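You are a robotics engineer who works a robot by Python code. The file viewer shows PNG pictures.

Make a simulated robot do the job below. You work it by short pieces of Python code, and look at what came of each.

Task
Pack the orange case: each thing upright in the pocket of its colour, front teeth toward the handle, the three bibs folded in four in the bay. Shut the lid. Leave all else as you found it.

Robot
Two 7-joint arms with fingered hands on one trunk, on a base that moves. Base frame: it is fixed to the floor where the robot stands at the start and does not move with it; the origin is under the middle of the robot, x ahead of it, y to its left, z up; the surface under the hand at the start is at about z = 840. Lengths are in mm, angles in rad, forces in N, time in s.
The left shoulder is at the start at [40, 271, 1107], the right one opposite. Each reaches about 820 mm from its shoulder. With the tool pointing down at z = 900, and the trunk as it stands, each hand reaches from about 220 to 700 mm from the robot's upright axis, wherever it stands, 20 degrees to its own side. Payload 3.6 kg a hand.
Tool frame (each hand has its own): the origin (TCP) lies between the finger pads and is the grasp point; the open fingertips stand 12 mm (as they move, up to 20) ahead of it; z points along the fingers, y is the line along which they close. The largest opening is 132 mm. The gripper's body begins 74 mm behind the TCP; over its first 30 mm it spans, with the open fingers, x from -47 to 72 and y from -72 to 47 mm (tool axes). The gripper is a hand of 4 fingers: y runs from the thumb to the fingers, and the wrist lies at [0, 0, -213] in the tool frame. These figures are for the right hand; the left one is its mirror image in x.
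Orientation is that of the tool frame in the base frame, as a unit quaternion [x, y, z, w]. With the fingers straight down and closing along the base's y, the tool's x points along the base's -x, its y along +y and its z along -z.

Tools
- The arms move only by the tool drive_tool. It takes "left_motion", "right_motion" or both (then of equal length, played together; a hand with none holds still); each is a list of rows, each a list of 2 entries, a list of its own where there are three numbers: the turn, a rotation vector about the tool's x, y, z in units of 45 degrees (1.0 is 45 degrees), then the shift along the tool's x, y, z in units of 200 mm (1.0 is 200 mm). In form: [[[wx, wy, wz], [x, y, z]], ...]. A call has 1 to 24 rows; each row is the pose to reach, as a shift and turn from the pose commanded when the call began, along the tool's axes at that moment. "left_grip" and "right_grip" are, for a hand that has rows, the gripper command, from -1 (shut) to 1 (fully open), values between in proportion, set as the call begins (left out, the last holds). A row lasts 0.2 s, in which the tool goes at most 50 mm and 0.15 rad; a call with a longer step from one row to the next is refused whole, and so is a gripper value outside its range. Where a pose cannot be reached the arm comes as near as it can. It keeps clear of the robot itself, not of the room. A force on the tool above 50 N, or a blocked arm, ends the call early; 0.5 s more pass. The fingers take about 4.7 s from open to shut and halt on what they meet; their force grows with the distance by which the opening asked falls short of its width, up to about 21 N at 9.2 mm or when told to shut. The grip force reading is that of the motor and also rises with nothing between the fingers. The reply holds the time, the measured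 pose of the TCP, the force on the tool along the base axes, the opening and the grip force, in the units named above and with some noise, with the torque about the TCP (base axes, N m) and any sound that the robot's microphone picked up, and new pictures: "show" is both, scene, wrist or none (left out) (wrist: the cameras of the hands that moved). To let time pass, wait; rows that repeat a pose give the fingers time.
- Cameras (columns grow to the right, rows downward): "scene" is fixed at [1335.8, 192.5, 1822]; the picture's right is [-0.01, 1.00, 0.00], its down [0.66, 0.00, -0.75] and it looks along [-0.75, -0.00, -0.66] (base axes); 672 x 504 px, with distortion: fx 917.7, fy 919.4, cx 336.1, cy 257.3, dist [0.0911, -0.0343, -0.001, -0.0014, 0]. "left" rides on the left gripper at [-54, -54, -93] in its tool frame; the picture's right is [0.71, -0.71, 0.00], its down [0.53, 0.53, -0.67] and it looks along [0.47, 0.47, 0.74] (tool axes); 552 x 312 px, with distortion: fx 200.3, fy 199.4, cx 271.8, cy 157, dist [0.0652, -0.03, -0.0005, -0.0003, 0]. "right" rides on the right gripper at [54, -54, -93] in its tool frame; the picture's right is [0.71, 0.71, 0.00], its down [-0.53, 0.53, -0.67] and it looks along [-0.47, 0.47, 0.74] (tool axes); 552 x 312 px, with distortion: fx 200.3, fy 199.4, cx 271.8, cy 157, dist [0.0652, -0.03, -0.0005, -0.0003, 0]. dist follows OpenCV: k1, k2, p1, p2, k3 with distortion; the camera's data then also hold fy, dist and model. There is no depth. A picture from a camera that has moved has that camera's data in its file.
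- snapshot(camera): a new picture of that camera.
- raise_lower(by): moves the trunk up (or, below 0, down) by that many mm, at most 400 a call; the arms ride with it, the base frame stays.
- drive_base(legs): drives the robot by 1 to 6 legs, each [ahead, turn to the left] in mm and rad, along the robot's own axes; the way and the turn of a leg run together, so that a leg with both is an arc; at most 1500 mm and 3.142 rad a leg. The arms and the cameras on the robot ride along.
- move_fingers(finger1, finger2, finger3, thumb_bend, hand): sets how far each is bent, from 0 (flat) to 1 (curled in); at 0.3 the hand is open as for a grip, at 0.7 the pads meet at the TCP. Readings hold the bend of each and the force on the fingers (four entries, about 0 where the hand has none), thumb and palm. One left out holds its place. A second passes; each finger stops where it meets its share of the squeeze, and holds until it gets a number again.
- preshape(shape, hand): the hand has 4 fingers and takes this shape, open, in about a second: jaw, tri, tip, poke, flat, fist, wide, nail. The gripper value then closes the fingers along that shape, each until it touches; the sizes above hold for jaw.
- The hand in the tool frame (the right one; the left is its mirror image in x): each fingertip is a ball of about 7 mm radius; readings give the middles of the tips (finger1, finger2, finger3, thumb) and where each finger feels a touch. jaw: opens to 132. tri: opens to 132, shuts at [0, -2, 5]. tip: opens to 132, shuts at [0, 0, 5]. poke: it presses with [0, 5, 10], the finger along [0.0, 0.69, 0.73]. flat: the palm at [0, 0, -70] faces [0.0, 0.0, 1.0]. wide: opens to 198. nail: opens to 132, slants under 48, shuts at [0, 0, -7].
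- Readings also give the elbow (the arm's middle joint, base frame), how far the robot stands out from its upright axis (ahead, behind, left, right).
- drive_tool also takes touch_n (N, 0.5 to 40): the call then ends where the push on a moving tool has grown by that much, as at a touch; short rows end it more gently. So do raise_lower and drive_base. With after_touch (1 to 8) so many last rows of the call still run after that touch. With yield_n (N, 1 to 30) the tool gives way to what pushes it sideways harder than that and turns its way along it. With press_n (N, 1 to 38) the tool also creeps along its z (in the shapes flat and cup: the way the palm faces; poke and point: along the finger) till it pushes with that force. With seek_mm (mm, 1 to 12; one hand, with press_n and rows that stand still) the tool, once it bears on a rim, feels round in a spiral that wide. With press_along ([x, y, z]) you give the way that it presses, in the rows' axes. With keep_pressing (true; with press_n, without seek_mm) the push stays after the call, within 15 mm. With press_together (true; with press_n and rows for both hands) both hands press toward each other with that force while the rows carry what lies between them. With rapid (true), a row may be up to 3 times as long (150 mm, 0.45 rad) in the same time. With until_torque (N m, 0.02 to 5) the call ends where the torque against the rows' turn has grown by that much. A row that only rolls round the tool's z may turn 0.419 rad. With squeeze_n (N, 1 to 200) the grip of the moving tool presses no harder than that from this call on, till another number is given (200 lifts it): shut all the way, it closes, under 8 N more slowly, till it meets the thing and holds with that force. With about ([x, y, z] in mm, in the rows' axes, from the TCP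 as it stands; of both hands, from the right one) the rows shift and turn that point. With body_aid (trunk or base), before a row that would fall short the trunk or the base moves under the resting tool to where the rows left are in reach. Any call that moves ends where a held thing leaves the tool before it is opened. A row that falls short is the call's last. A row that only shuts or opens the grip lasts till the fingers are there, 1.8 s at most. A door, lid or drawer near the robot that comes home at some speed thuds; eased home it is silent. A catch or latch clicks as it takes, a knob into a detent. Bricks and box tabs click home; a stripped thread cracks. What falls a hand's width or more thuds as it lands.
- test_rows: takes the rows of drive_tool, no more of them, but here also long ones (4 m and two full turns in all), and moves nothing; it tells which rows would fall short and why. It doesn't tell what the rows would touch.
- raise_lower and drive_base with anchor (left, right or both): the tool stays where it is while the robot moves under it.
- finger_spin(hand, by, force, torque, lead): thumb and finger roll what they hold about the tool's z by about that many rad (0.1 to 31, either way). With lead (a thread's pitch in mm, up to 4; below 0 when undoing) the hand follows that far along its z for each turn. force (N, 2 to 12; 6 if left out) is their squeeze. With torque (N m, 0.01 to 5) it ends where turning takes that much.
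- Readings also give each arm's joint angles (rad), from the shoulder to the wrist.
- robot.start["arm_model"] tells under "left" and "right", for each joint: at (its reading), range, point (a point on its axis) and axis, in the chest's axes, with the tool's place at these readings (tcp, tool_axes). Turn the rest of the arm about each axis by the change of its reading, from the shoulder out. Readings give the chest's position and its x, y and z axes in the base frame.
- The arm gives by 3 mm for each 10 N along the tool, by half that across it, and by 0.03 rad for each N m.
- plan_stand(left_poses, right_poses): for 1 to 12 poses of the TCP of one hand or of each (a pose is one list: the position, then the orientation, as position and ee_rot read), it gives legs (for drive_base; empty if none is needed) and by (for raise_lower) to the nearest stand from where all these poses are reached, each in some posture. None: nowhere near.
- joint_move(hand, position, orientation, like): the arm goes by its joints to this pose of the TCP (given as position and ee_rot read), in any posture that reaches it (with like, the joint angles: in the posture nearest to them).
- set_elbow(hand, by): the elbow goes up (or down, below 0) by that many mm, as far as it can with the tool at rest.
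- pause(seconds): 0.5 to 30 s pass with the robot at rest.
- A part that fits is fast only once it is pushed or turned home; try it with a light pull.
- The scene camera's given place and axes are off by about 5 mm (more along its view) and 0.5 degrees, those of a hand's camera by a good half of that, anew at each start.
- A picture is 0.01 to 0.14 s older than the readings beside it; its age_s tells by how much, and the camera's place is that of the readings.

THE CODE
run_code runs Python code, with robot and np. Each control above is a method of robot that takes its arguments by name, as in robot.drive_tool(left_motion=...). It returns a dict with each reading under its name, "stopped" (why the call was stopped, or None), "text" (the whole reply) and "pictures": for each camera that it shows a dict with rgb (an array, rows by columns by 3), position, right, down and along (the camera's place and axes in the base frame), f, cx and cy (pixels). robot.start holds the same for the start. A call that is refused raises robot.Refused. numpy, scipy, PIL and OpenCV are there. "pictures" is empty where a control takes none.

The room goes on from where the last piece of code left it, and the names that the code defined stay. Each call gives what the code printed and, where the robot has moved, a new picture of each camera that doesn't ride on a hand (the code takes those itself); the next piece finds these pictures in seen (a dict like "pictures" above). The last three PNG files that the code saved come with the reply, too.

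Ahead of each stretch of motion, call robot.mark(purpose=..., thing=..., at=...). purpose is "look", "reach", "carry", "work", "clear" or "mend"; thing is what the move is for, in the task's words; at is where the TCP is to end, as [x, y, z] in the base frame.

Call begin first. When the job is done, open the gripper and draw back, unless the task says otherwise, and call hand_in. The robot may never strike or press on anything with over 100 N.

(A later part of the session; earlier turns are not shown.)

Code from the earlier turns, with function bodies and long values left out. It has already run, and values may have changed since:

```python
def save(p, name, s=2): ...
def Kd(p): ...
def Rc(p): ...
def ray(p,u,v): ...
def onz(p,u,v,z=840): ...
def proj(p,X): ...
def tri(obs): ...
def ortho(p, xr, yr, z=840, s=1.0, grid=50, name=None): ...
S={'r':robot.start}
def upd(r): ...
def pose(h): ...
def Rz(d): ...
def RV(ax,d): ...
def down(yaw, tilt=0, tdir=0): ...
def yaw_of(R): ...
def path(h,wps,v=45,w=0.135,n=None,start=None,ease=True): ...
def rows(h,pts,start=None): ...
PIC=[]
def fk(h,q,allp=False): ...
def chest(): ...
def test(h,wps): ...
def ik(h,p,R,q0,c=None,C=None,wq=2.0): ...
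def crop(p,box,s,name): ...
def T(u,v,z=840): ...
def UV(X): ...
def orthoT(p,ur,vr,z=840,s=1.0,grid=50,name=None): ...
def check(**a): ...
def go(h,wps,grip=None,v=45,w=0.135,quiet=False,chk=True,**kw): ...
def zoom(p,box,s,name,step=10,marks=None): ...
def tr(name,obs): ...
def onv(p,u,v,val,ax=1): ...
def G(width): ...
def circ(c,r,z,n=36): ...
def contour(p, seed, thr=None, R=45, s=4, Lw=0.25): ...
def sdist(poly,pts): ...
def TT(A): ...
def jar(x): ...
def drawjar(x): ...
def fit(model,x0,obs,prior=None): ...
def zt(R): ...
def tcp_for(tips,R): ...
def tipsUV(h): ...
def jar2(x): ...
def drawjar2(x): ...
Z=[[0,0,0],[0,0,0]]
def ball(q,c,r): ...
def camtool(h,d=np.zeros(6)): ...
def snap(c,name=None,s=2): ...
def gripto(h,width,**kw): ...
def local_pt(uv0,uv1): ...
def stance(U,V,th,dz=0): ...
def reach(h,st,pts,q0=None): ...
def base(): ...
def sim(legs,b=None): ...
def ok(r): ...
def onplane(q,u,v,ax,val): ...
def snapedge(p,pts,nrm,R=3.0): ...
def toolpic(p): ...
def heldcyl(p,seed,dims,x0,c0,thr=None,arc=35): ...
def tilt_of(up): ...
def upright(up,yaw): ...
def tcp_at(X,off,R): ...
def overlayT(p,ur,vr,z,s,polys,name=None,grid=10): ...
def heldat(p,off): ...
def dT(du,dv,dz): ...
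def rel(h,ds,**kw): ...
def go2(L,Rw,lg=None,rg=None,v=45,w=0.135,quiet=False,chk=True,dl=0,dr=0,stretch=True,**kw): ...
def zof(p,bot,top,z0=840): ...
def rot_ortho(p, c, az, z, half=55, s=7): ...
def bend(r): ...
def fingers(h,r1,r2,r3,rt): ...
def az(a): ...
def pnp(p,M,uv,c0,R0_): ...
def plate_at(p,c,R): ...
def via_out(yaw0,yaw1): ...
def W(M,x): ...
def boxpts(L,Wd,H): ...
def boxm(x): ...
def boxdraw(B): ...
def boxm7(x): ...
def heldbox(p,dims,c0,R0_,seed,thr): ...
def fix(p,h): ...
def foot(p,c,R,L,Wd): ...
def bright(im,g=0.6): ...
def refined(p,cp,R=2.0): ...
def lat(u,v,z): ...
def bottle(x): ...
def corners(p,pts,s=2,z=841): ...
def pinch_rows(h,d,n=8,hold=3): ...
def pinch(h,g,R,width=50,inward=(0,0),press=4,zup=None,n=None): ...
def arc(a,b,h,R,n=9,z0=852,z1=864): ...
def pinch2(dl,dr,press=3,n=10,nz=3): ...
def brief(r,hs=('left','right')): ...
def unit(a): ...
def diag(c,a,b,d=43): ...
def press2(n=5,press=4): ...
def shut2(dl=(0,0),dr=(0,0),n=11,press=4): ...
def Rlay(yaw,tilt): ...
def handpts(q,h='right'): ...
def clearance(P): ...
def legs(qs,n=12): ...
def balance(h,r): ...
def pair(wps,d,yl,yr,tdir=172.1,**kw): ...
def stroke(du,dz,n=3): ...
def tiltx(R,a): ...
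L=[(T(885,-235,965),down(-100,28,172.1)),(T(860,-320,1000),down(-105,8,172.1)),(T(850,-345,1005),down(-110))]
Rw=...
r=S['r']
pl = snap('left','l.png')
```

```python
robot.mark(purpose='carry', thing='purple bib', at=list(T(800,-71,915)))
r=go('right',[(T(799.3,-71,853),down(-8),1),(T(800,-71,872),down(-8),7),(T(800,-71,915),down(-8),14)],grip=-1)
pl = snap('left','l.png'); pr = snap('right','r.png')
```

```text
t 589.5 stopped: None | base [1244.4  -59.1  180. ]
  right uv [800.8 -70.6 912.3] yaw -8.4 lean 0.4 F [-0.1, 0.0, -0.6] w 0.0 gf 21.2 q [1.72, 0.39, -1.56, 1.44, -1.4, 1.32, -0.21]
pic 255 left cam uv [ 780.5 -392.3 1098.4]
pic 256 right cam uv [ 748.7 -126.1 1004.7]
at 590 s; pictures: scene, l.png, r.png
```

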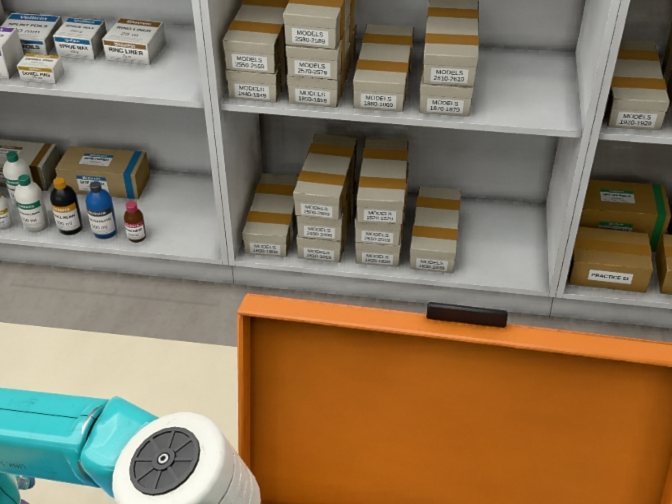

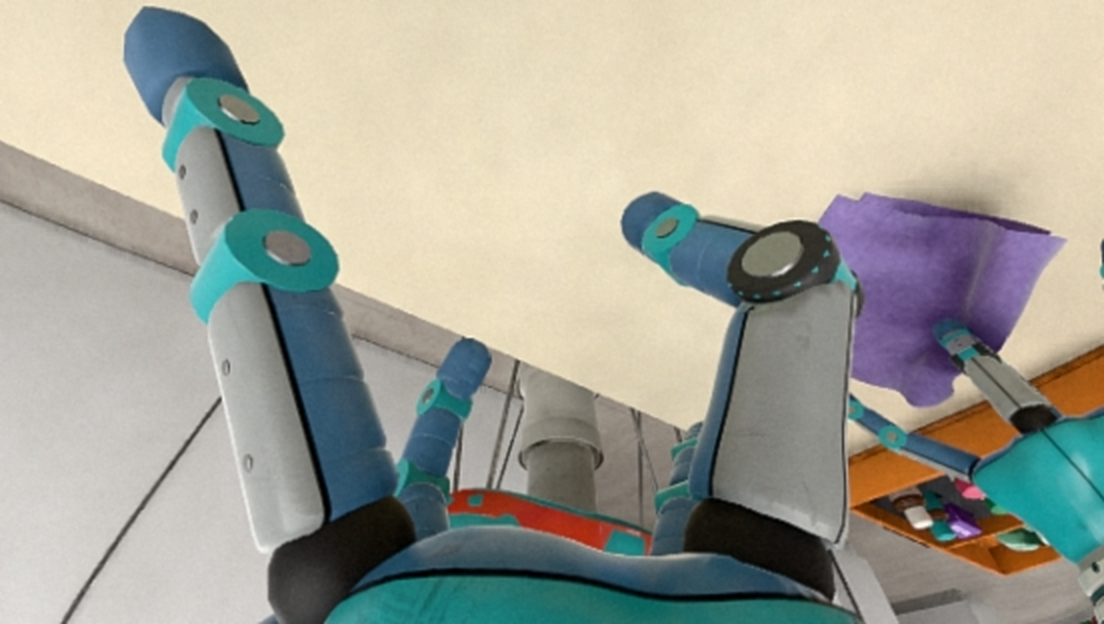

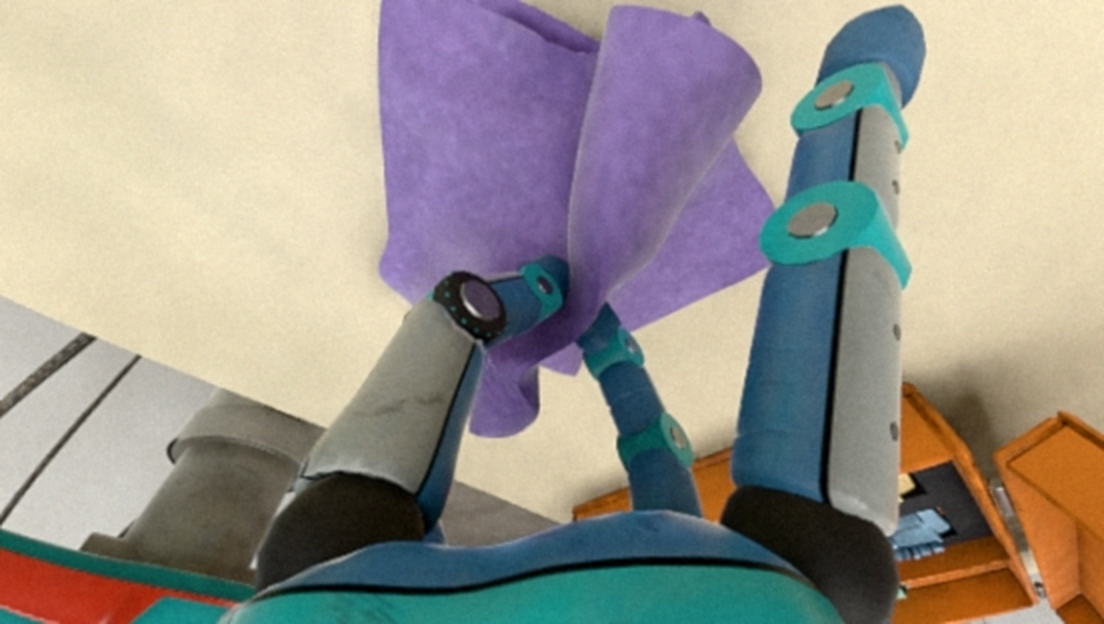

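```python
robot.mark(purpose='carry', thing='purple bib', at=list(T(802,-55,1005)))
r=go('right',[(T(800,-71,975),down(-8),18),(T(802,-55,1005),down(-10),22)],grip=-1)
pl = snap('left','l.png'); pr = snap('right','r.png')
```

```text
t 591.1 stopped: None | base [1244.4  -59.1  180. ]
  right uv [ 801.8  -54.7 1004.5] yaw -9.8 lean 0.4 F [0.2, -0.2, -0.4] w 0.0 gf 20.8 q [1.83, 0.5, -1.46, 1.49, -1.28, 1.45, -0.21]
pic 257 left cam uv [ 780.5 -392.3 1098.3]
pic 258 right cam uv [ 747.8 -108.7 1097.5]
at 592 s; pictures: scene, l.png, r.png
```

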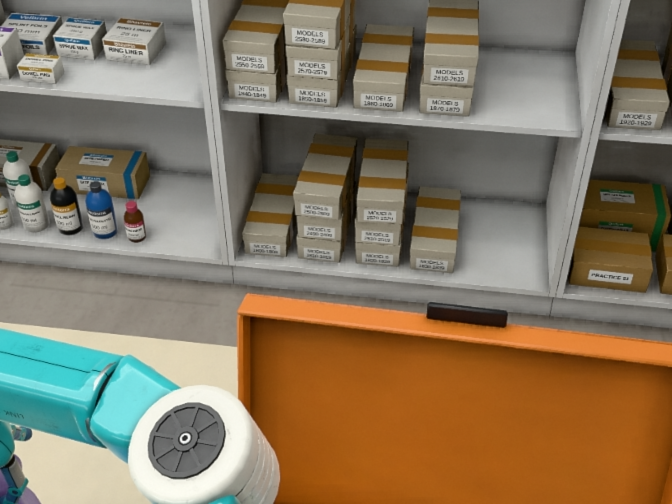

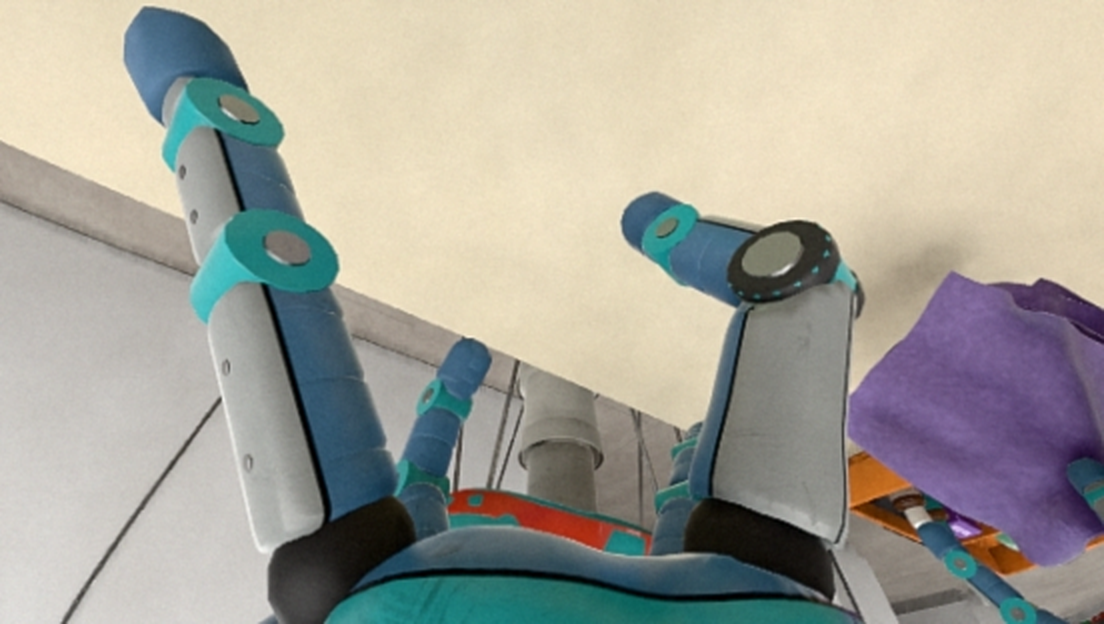

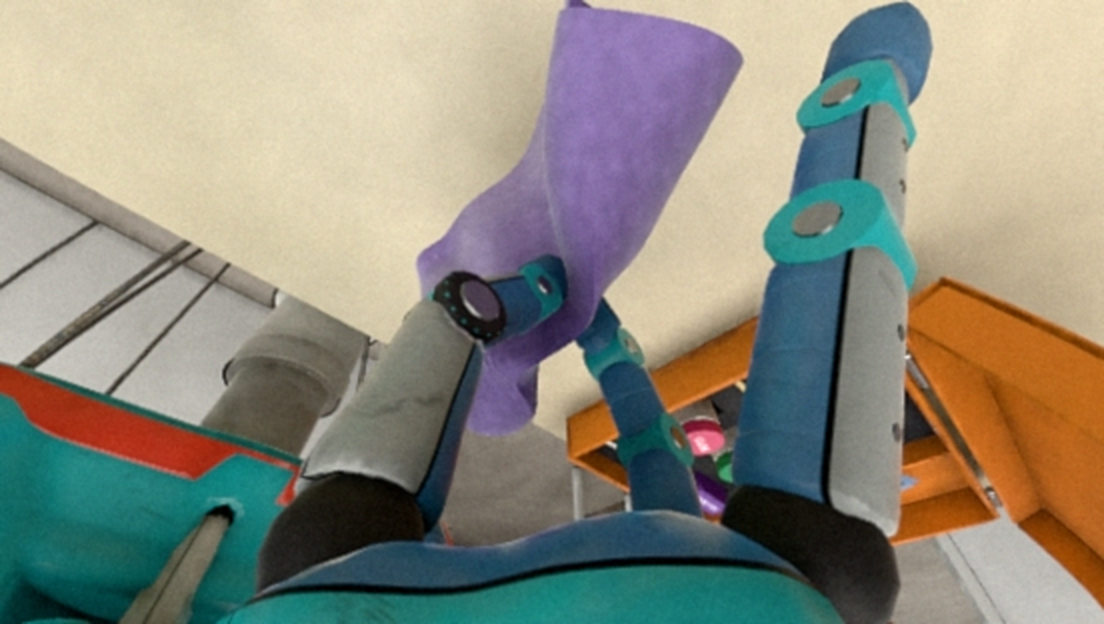

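```python
robot.mark(purpose='carry', thing='purple bib', at=list(T(785,522,1020)))
W=[(T(805,30,1050),down(-25),34),(T(830,330,1060),down(-75),38),(T(785,522,1020),Rlay(262,8),28)]
print(test('right',W)['text'])
r=go('right',W,grip=-1)
pr = snap('right','r.png')
```

```text
every row is in reach
every row is in reach
right fingertips at the last pose, as now bent (base frame): [[861.0, 491.0, 1022.0], [860.0, 407.0, 1016.0], [838.0, 334.0, 1018.0], [847.0, 409.0, 1018.0]]
t 596.2 stopped: None | base [1244.4  -59.1  180. ]
  right uv [ 784.6  521.3 1022.8] yaw -97.9 lean 8.2 F [0.0, 0.0, -0.5] w 0.0 gf 21.3 q [1.62, 1.66, -1.66, 1.39, -1.26, 1.36, 0.02]
pic 259 right cam uv [ 743.1  572.4 1123.1]
at 596 s; pictures: scene, r.png
```

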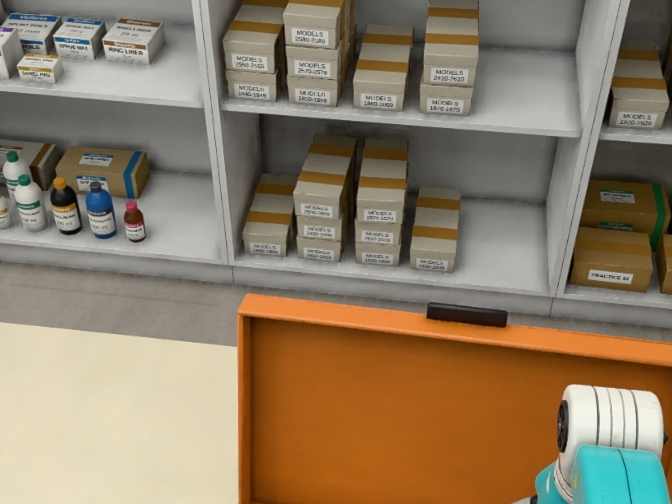

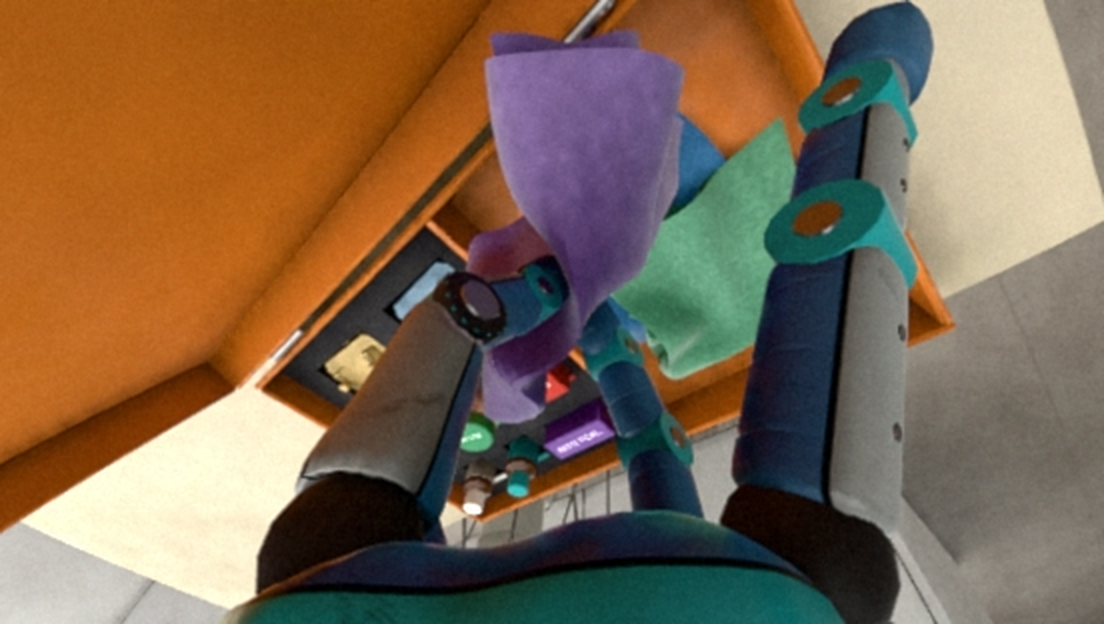

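```python
pr = snap('right','r.png')
for z in (1020,1000,980,940,915):
    print(z, corners(pr,[(487,60),(683,70),(492,33),(640,32),(470,245),(515,420)],z=z).tolist())
orthoT(pr,(700,1040),(400,680),z=860,s=2.8,grid=25,name='or.png')
```

```text
pic 260 right cam uv [ 743.2  572.4 1123.5]
1020 [[732.432528190816, 551.7780632605557], [763.2163284474587, 580.6389822581395], [730.1156773975156, 556.1629821553231], [751.5731810843665, 578.1662782786119], [757.8913438171311, 514.1438493227504], [818.8929122049772, 467.9678393526941]]
1000 [[730.3472333374496, 547.7878417770921], [767.0782517007174, 582.2244914708633], [727.5827829341792, 553.0198967898707], [753.1857284893347, 579.2740781196281], [760.7245167293999, 502.88295700938454], [833.5111678238692, 447.78606006968437]]
980 [[728.2619384840833, 543.7976202936285], [770.9401749539759, 583.8100006835871], [725.0498884708431, 549.8768114244183], [754.798275894303, 580.3818779606444], [763.5576896416684, 491.62206469601875], [848.1294234427613, 427.6042807866747]]
940 [[724.0913487773507, 535.8171773267014], [778.6640214604928, 586.9810191090346], [719.9840995441707, 543.5906406935134], [758.0233707042394, 582.597477642677], [769.2240354662058, 469.10028006928724], [877.3659346805455, 387.24072222065524]]
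915 [[721.4847302106426, 530.829400472372], [783.4914255270659, 588.9629056249394], [716.8179814650003, 539.6617839866979], [760.0390549604497, 583.9822274439473], [772.7655016065418, 455.0241646775801], [895.6387542041606, 362.0134981168931]]
at 600 s; pictures: r.png, or.png
```

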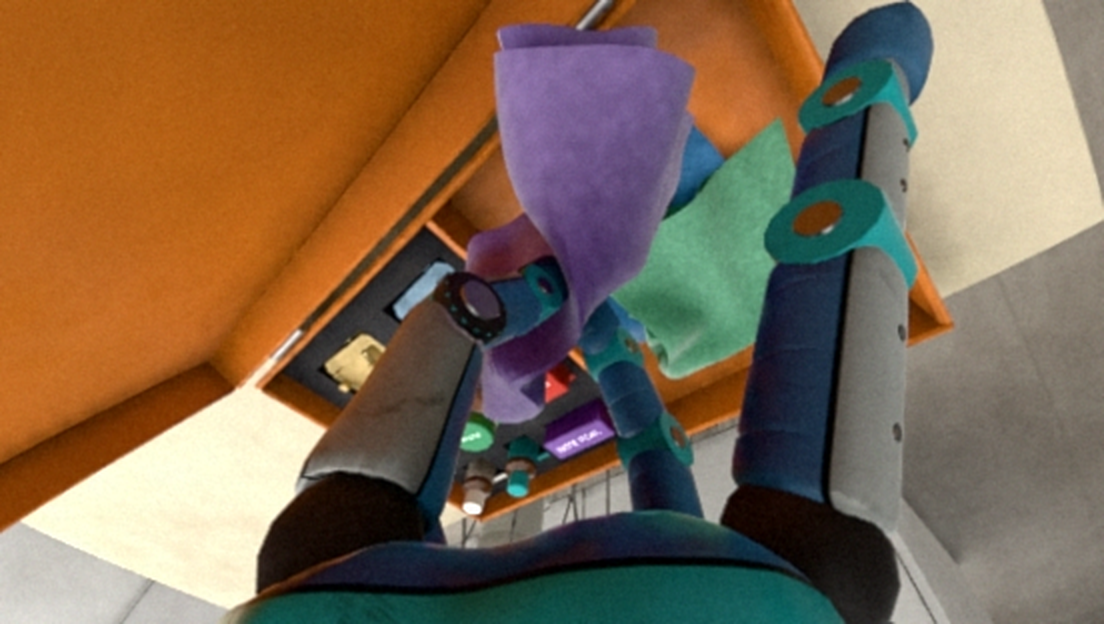

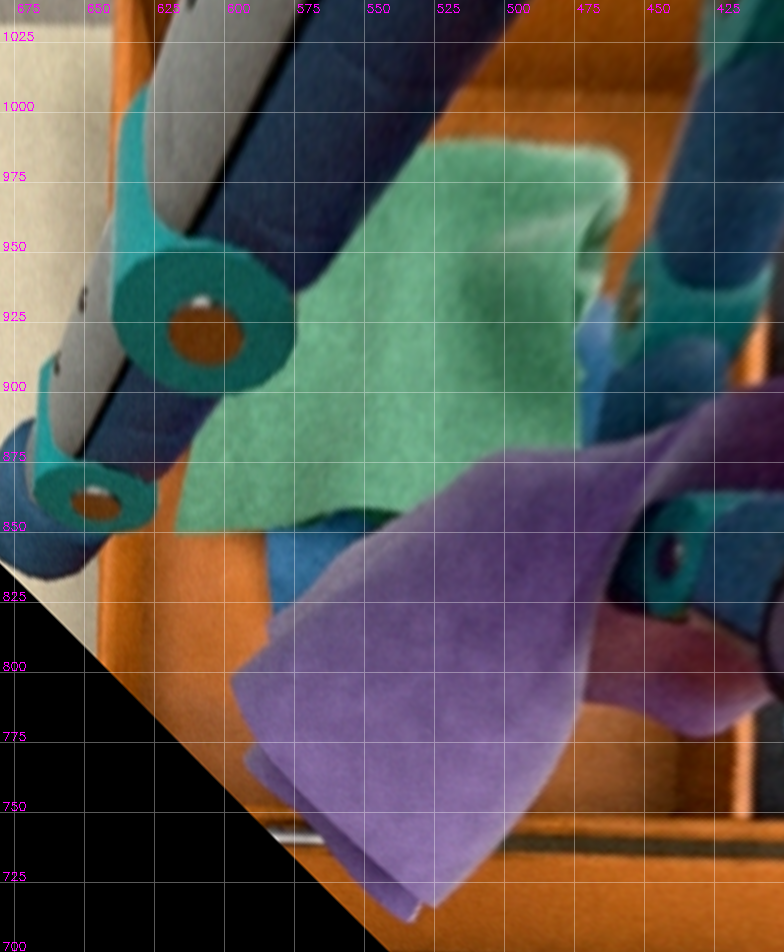

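```python
robot.mark(purpose='carry', thing='purple bib', at=list(T(785,528,990)))
W=[(T(787,526,1005),Rlay(246,9),14),(T(785,528,990),Rlay(236,10),14)]
r=go('right',W,grip=-1,w=0.09)
pr = snap('right','r.png')
orthoT(pr,(700,1040),(400,680),z=990,s=2.8,grid=25,name='or.png')
```

```text
t 601.8 stopped: None | base [1244.4  -59.1  180. ]
  right uv [785.  527.9 989.7] yaw -124.1 lean 9.8 F [0.2, -0.1, -0.3] w 0.0 gf 21.0 q [1.57, 1.66, -1.68, 1.45, -1.34, 1.25, 0.53]
pic 261 right cam uv [ 772.9  591.4 1090.8]
at 602 s; pictures: scene, r.png, or.png
```

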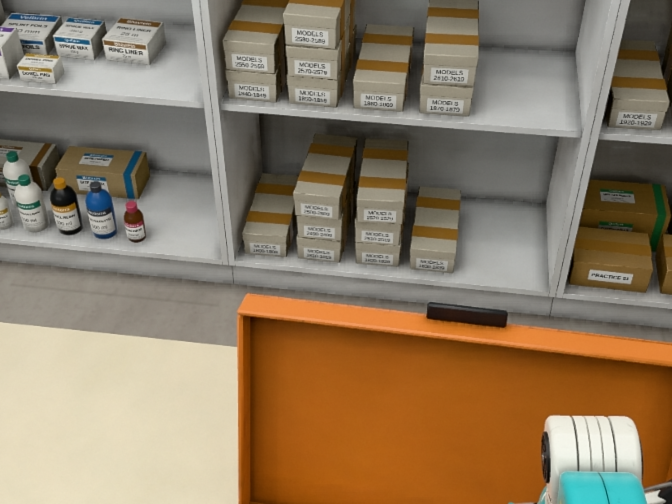

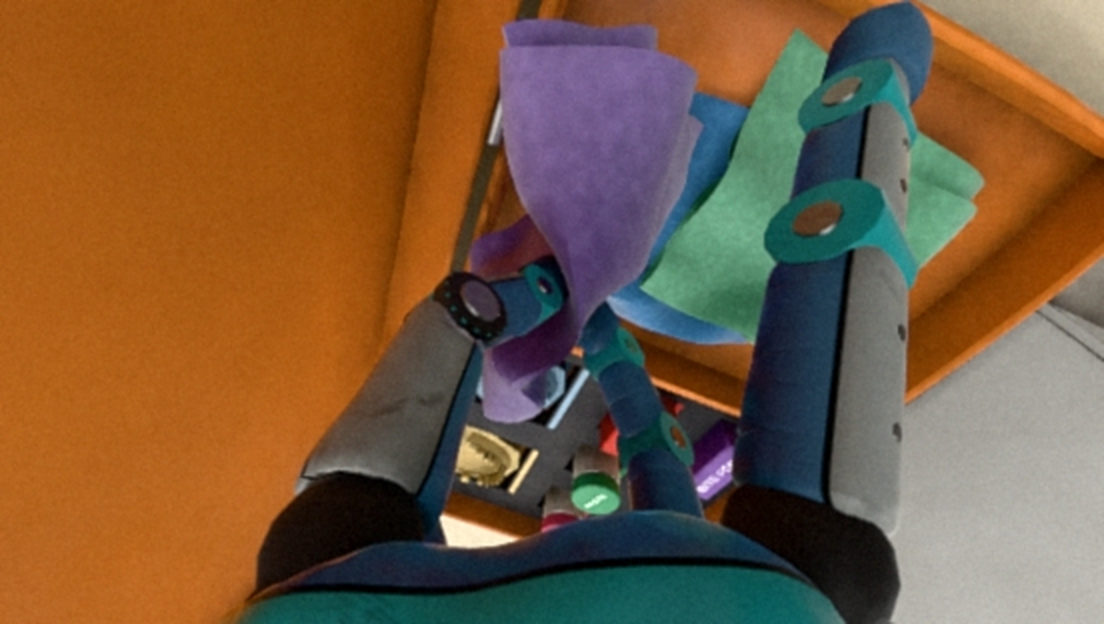

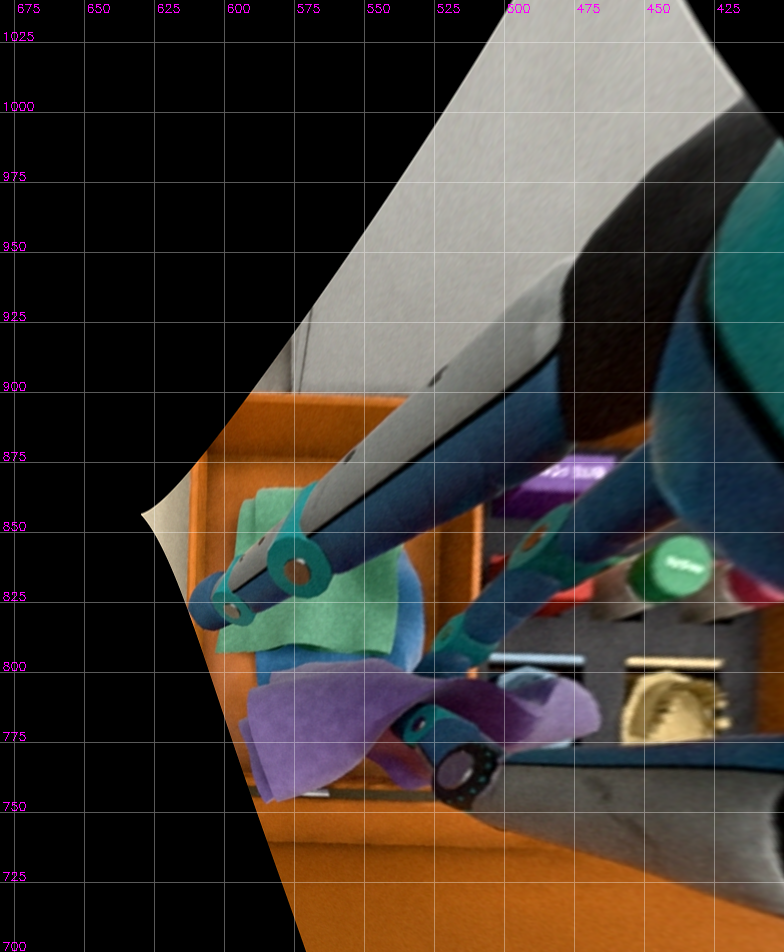

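```python
robot.mark(purpose='carry', thing='purple bib', at=list(T(888,528,905)))
W=[(T(798,528,978),Rlay(236,12),12),(T(810,528,953),Rlay(237,19),12),(T(850,528,924),Rlay(239,31),14),(T(888,528,906),Rlay(240,38),14)]
print(test('right',W)['text'])
r=go('right',W,grip=-1)
print(tipsUV('right'))
pr = snap('right','r.png')
```

```text
every row is in reach
every row is in reach
right fingertips at the last pose, as now bent (base frame): [[993.0, 473.0, 905.0], [957.0, 398.0, 895.0], [913.0, 337.0, 903.0], [949.0, 403.0, 903.0]]
t 604.9 stopped: None | base [1244.4  -59.   180. ]
  right uv [887.6 528.1 906.2] yaw -120.1 lean 38.0 F [-0.2, 0.2, -0.3] w 0.0 gf 20.9 q [1.29, 2.09, -1.88, 2.15, -2.39, 0.52, 1.31]
[[917.9 605.3 905.5]
 [892.5 525.9 895.1]
 [856.5 459.2 902.3]
 [883.1 530.2 903.5]]
pic 262 right cam uv [ 920.2  570.6 1013.6]
at 605 s; pictures: scene, r.png
```

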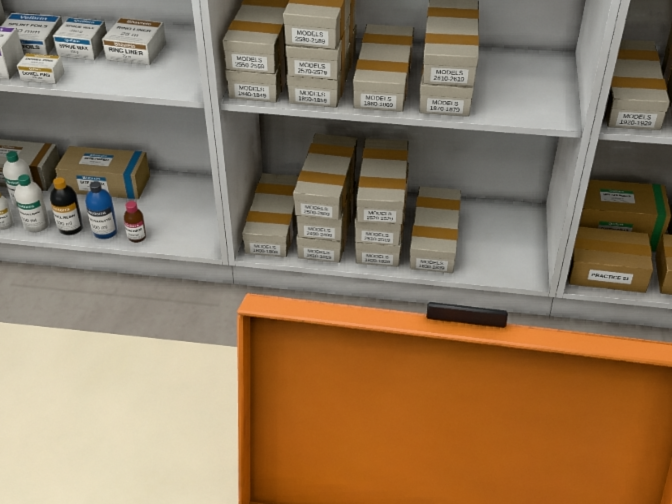

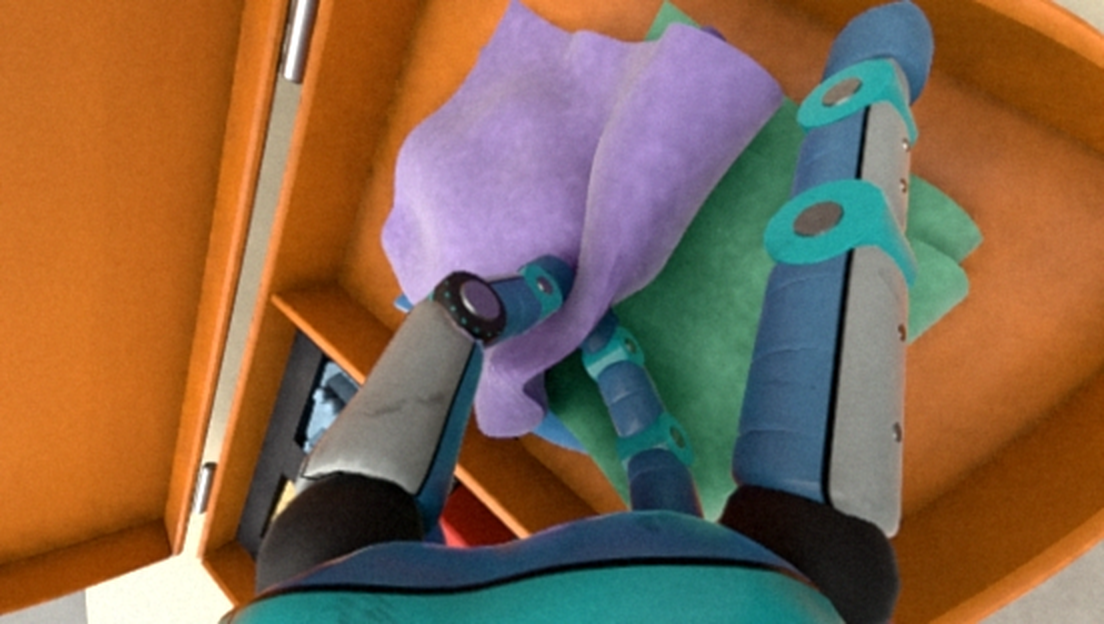

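```python
orthoT(pr,(720,1020),(410,660),z=868,s=3.0,grid=25,name='or.png')
```

```text
at 605 s; pictures: or.png
```

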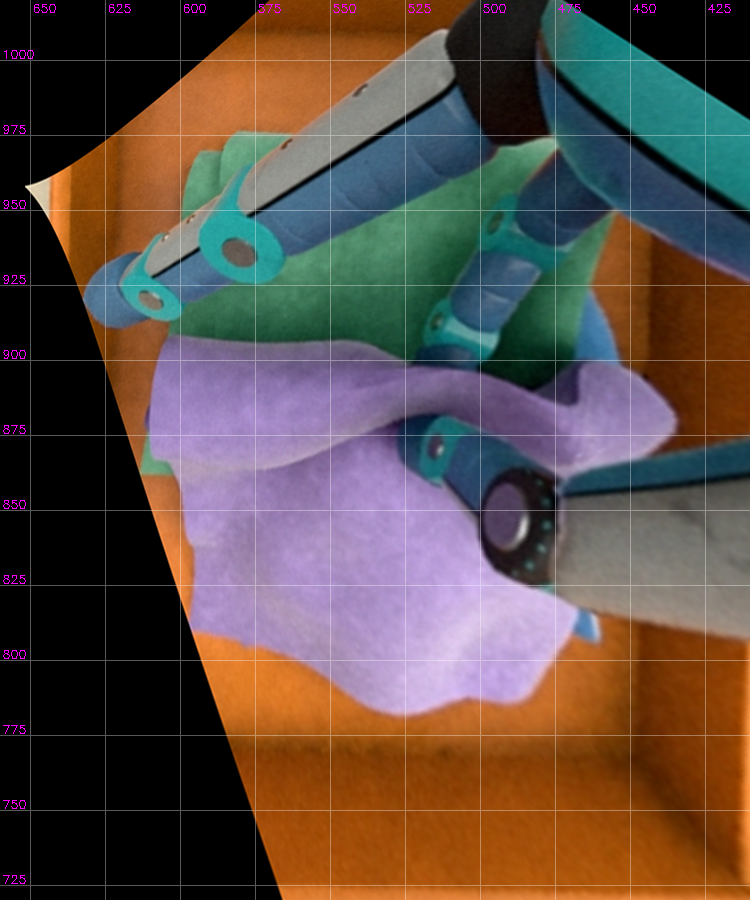

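```python
robot.mark(purpose='carry', thing='purple bib', at=list(T(906,528,905)))
r=go('right',[(T(906,528,905),Rlay(241,40),9)],grip=-1)
robot.mark(purpose='clear', thing='purple bib', at=list(T(890,540,1030)))
r=gripto('right',26)
W=[(T(934,528,917),Rlay(241,40),10),(T(945,530,950),Rlay(242,30),18),(T(890,540,1030),Rlay(245,4),30)]
print(test('right',W)['text'])
r=go('right',W)
pr = snap('right','r.png')
orthoT(pr,(720,1040),(400,680),z=868,s=2.8,grid=25,name='or.png')
```

```text
t 606.3 stopped: None | base [1244.4  -59.   180. ]
  right uv [906.1 528.3 904.2] yaw -118.9 lean 40.4 F [-0.1, 0.4, -0.2] w 0.0 gf 21.1 q [1.35, 2.15, -2.0, 2.2, -2.56, 0.47, 1.4]
t 607.6 stopped: None | base [1244.4  -59.1  180. ]
  right uv [906.  528.3 904.4] yaw -118.9 lean 40.4 F [0.0, 0.1, -0.2] w 27.4 gf 0.0 q [1.35, 2.15, -2.0, 2.2, -2.56, 0.47, 1.39]
every row is in reach
every row is in reach
right fingertips at the last pose, as now bent (base frame): [[995.0, 495.0, 1035.0], [974.0, 404.0, 1024.0], [916.0, 325.0, 1039.0], [938.0, 421.0, 1026.0]]
t 610.0 stopped: None | base [1244.4  -59.1  180. ]
  right uv [ 890.   540.2 1030.8] yaw -115.2 lean 3.5 F [0.0, 0.2, -0.6] w 27.4 gf 0.1 q [1.2, 1.95, -1.22, 1.66, -1.26, 1.45, 0.3]
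pic 263 right cam uv [ 858.   604.6 1126.9]
at 610 s; pictures: scene, r.png, or.png
```

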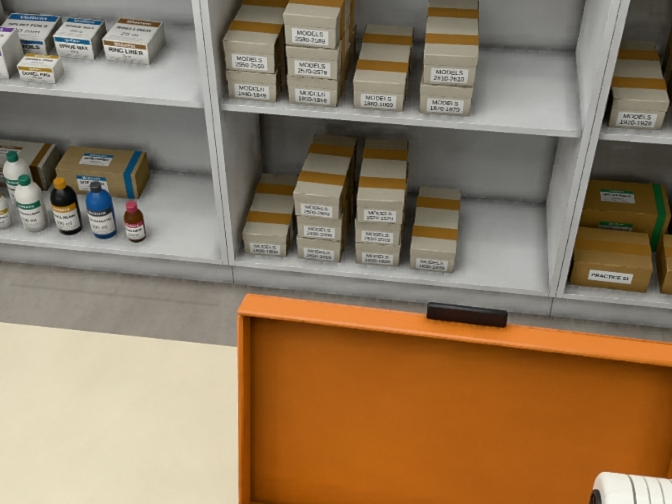

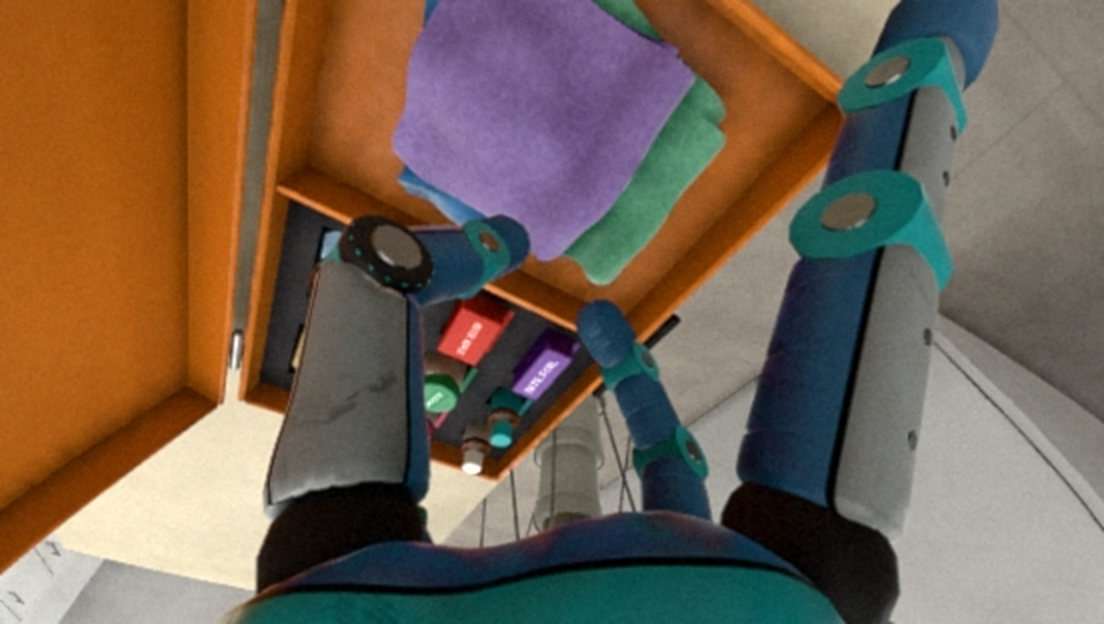

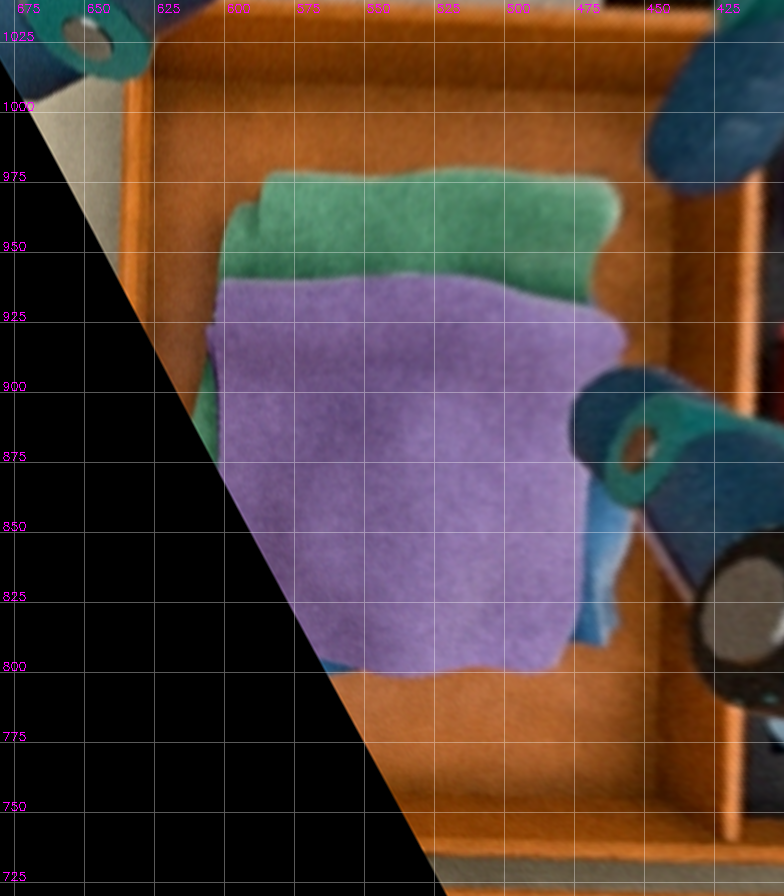

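```python
ps=snap('scene')
zoom(ps,(410,285,530,350),9,'zs.png')
zoom(ps,(225,280,325,350),9,'zs2.png')
zoom(pr,(60,0,200,230),5,'zr.png')
print([ (k, PIC[k]['position'] if isinstance(PIC[k],dict) else None) for k in list(PIC)[-3:]] if isinstance(PIC,dict) else type(PIC))
```

```text
pic 264 scene cam uv [1296.7  374.3 1822. ]
<class 'list'>
at 610 s; pictures: zs.png, zs2.png, zr.png
```

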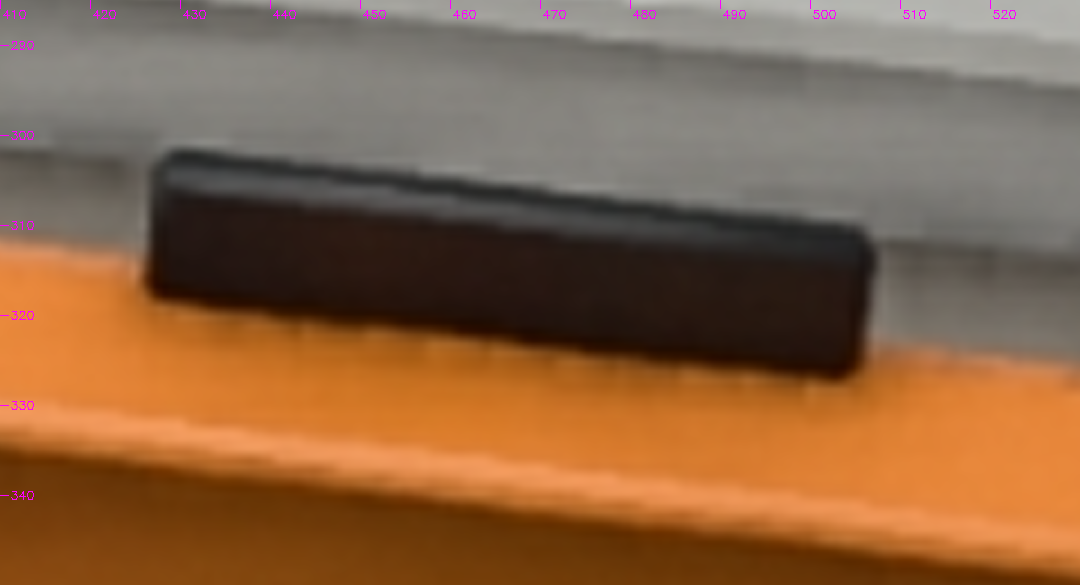

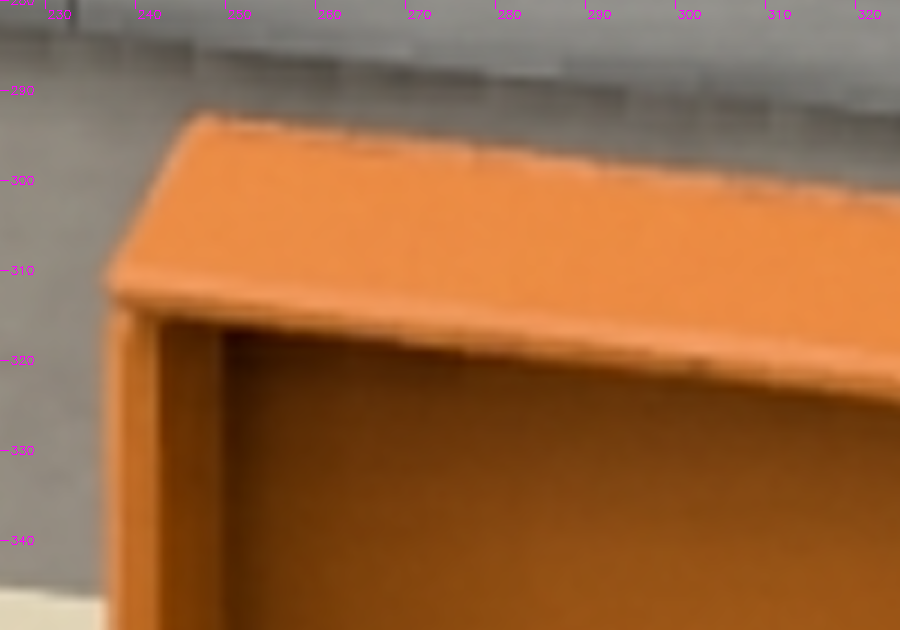

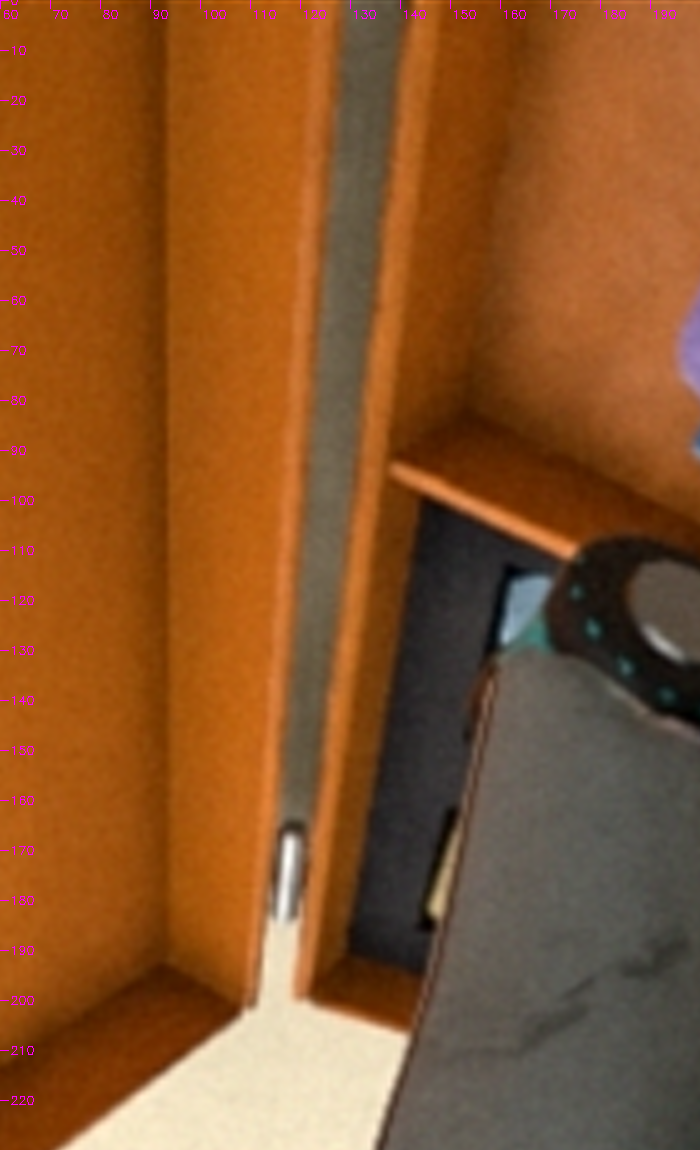

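```python
P={i:PIC[i] for i in (260,261,262,263,264)}
print({i:UV(P[i]['position']).round(1).tolist() for i in P})
zoom(P[262],(70,205,140,300),9,'a.png'); zoom(P[260],(95,145,175,215),10,'b.png'); zoom(P[263],(95,150,150,215),11,'c.png')
```

```text
{260: [743.2, 572.4, 1123.5], 261: [772.9, 591.4, 1090.8], 262: [920.2, 570.6, 1013.6], 263: [858.0, 604.6, 1126.9], 264: [1296.7, 374.3, 1822.0]}
at 610 s; pictures: a.png, b.png, c.png
```

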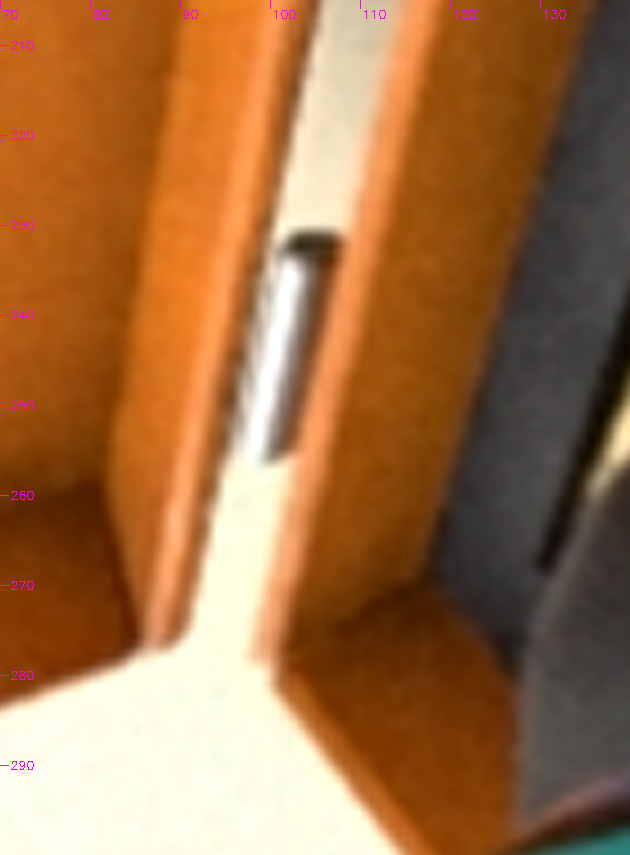

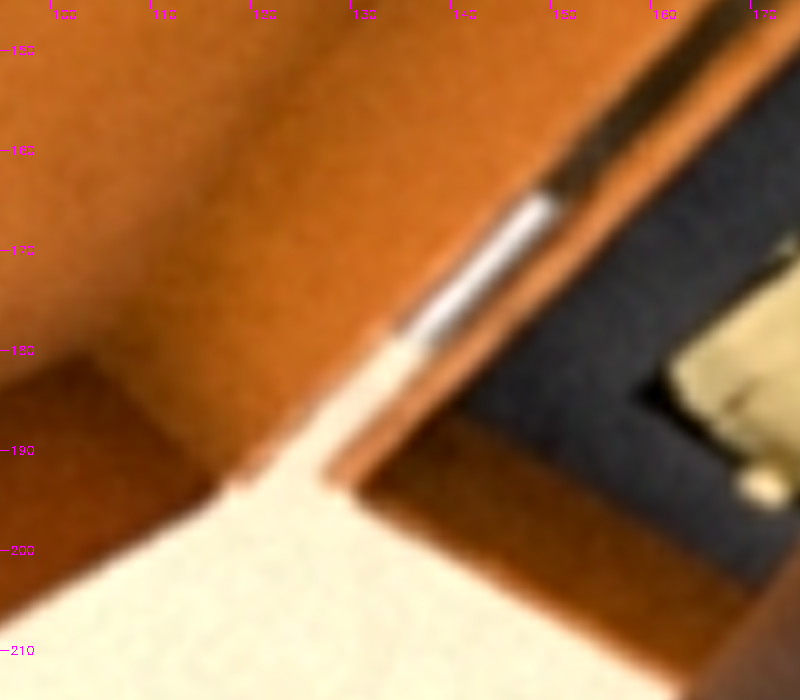

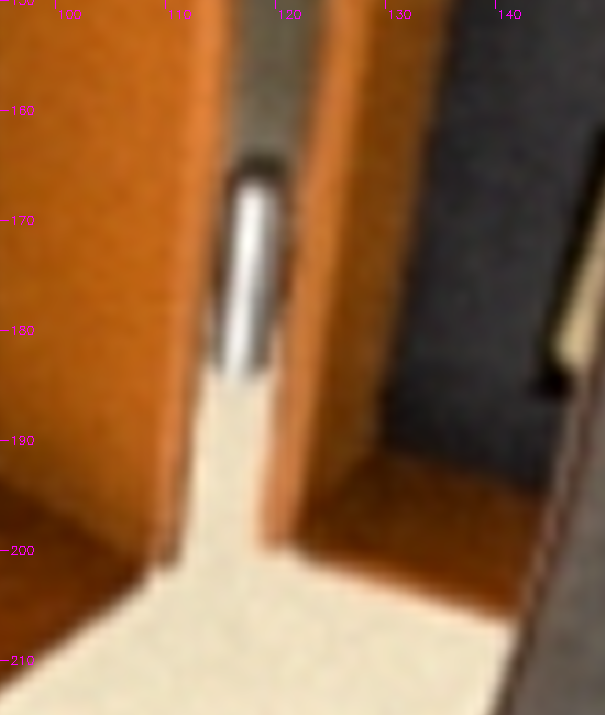

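```python
def t3(nm,obs):
    X,res=tri([(PIC[i],x-0.5,y-0.5) for i,x,y in obs]); print(nm,UV(X).round(1),np.round(res,1).tolist()); return UV(X)
k1a=t3('knuckle1 inner end',[(260,150,164),(262,105,231.5),(263,118.5,165.5)])
k1b=t3('knuckle1 outer end',[(260,136.3,179),(262,99.5,255.5),(263,116.5,184)])
c1=t3('case rear-left top',[(260,128.3,192.7),(262,99.3,278.5),(263,120,199.5)])
l1=t3('lid rim corner',[(260,119,193.5),(262,88,276.5),(263,109.7,201.5)])
l2=t3('lid inner bottom corner',[(260,103.5,180),(262,82,258.5),(263,92.5,192.5)])
k2=t3('knuckle2 inner end',[(260,578/2,29/2),(261,493/2,146/2),(262,291/2,82/2)])
c2=t3('case front-right top',[(260,953/2,325/2),(261,1104/2,158/2),(263,845/2,105/2)])
c3=t3('case front-left top',[(260,481/2,519/2),(263,497/2,477/2)])
# lid points from the scene camera: rays in the u-z plane
for nm,(x,y) in dict(rimL=(237,311),outL=(247,293),tabL_low=(426.5,318),tabL_tipunder=(427,305),tabL_top=(428.5,301.5),tabR_low=(505,327),tabR_tipunder=(507,314),tabR_top=(506,310)).items():
    print(nm,[UV(onz(ps,x-.5,y-.5,z)).round(1).tolist() for z in (1130,1150,1170)])
```

```text
knuckle1 inner end [731.  283.2 888. ] [[0.4, -0.4], [0.2, -0.4], [-0.2, 0.8]]
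knuckle1 outer end [730.4 232.6 888.5] [[0.1, 0.1], [0.4, -1.1], [0.1, 0.7]]
case rear-left top [735.9 180.7 885.4] [[0.1, 0.8], [1.1, -2.2], [-0.2, 0.8]]
lid rim corner [725.2 183.3 895.7] [[-0.1, 0.3], [0.4, -1.3], [0.3, 0.6]]
lid inner bottom corner [693.  184.3 888.8] [[-0.2, 0.3], [0.4, -1.4], [0.5, 0.7]]
knuckle2 inner end [743.7 545.7 897.4] [[-13.7, 21.7], [3.9, -10.7], [-3.3, -18.3]]
case front-right top [1000.2  625.1  894.9] [[-9.1, -6.6], [18.4, 5.9], [-3.4, -1.2]]
case front-left top [1009.8  173.7  884.1] [[0.3, -0.7], [-0.2, 0.7]]
rimL [[611.7, 167.1, 1130.0], [631.5, 173.0, 1150.0], [651.3, 179.0, 1170.0]]
outL [[582.6, 171.6, 1130.0], [603.3, 177.4, 1150.0], [623.9, 183.3, 1170.0]]
tabL_low [[593.3, 369.5, 1130.0], [613.6, 369.6, 1150.0], [633.9, 369.8, 1170.0]]
tabL_tipunder [[573.3, 368.6, 1130.0], [594.2, 368.8, 1150.0], [615.1, 369.0, 1170.0]]
tabL_top [[567.6, 369.9, 1130.0], [588.7, 370.0, 1150.0], [609.7, 370.1, 1170.0]]
tabR_low [[594.7, 452.1, 1130.0], [615.0, 449.9, 1150.0], [635.3, 447.6, 1170.0]]
tabR_tipunder [[574.8, 454.1, 1130.0], [595.6, 451.8, 1150.0], [616.5, 449.5, 1170.0]]
tabR_top [[568.8, 453.1, 1130.0], [589.8, 450.8, 1150.0], [610.8, 448.5, 1170.0]]
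at 610 s; pictures: none, as the robot has not moved
```

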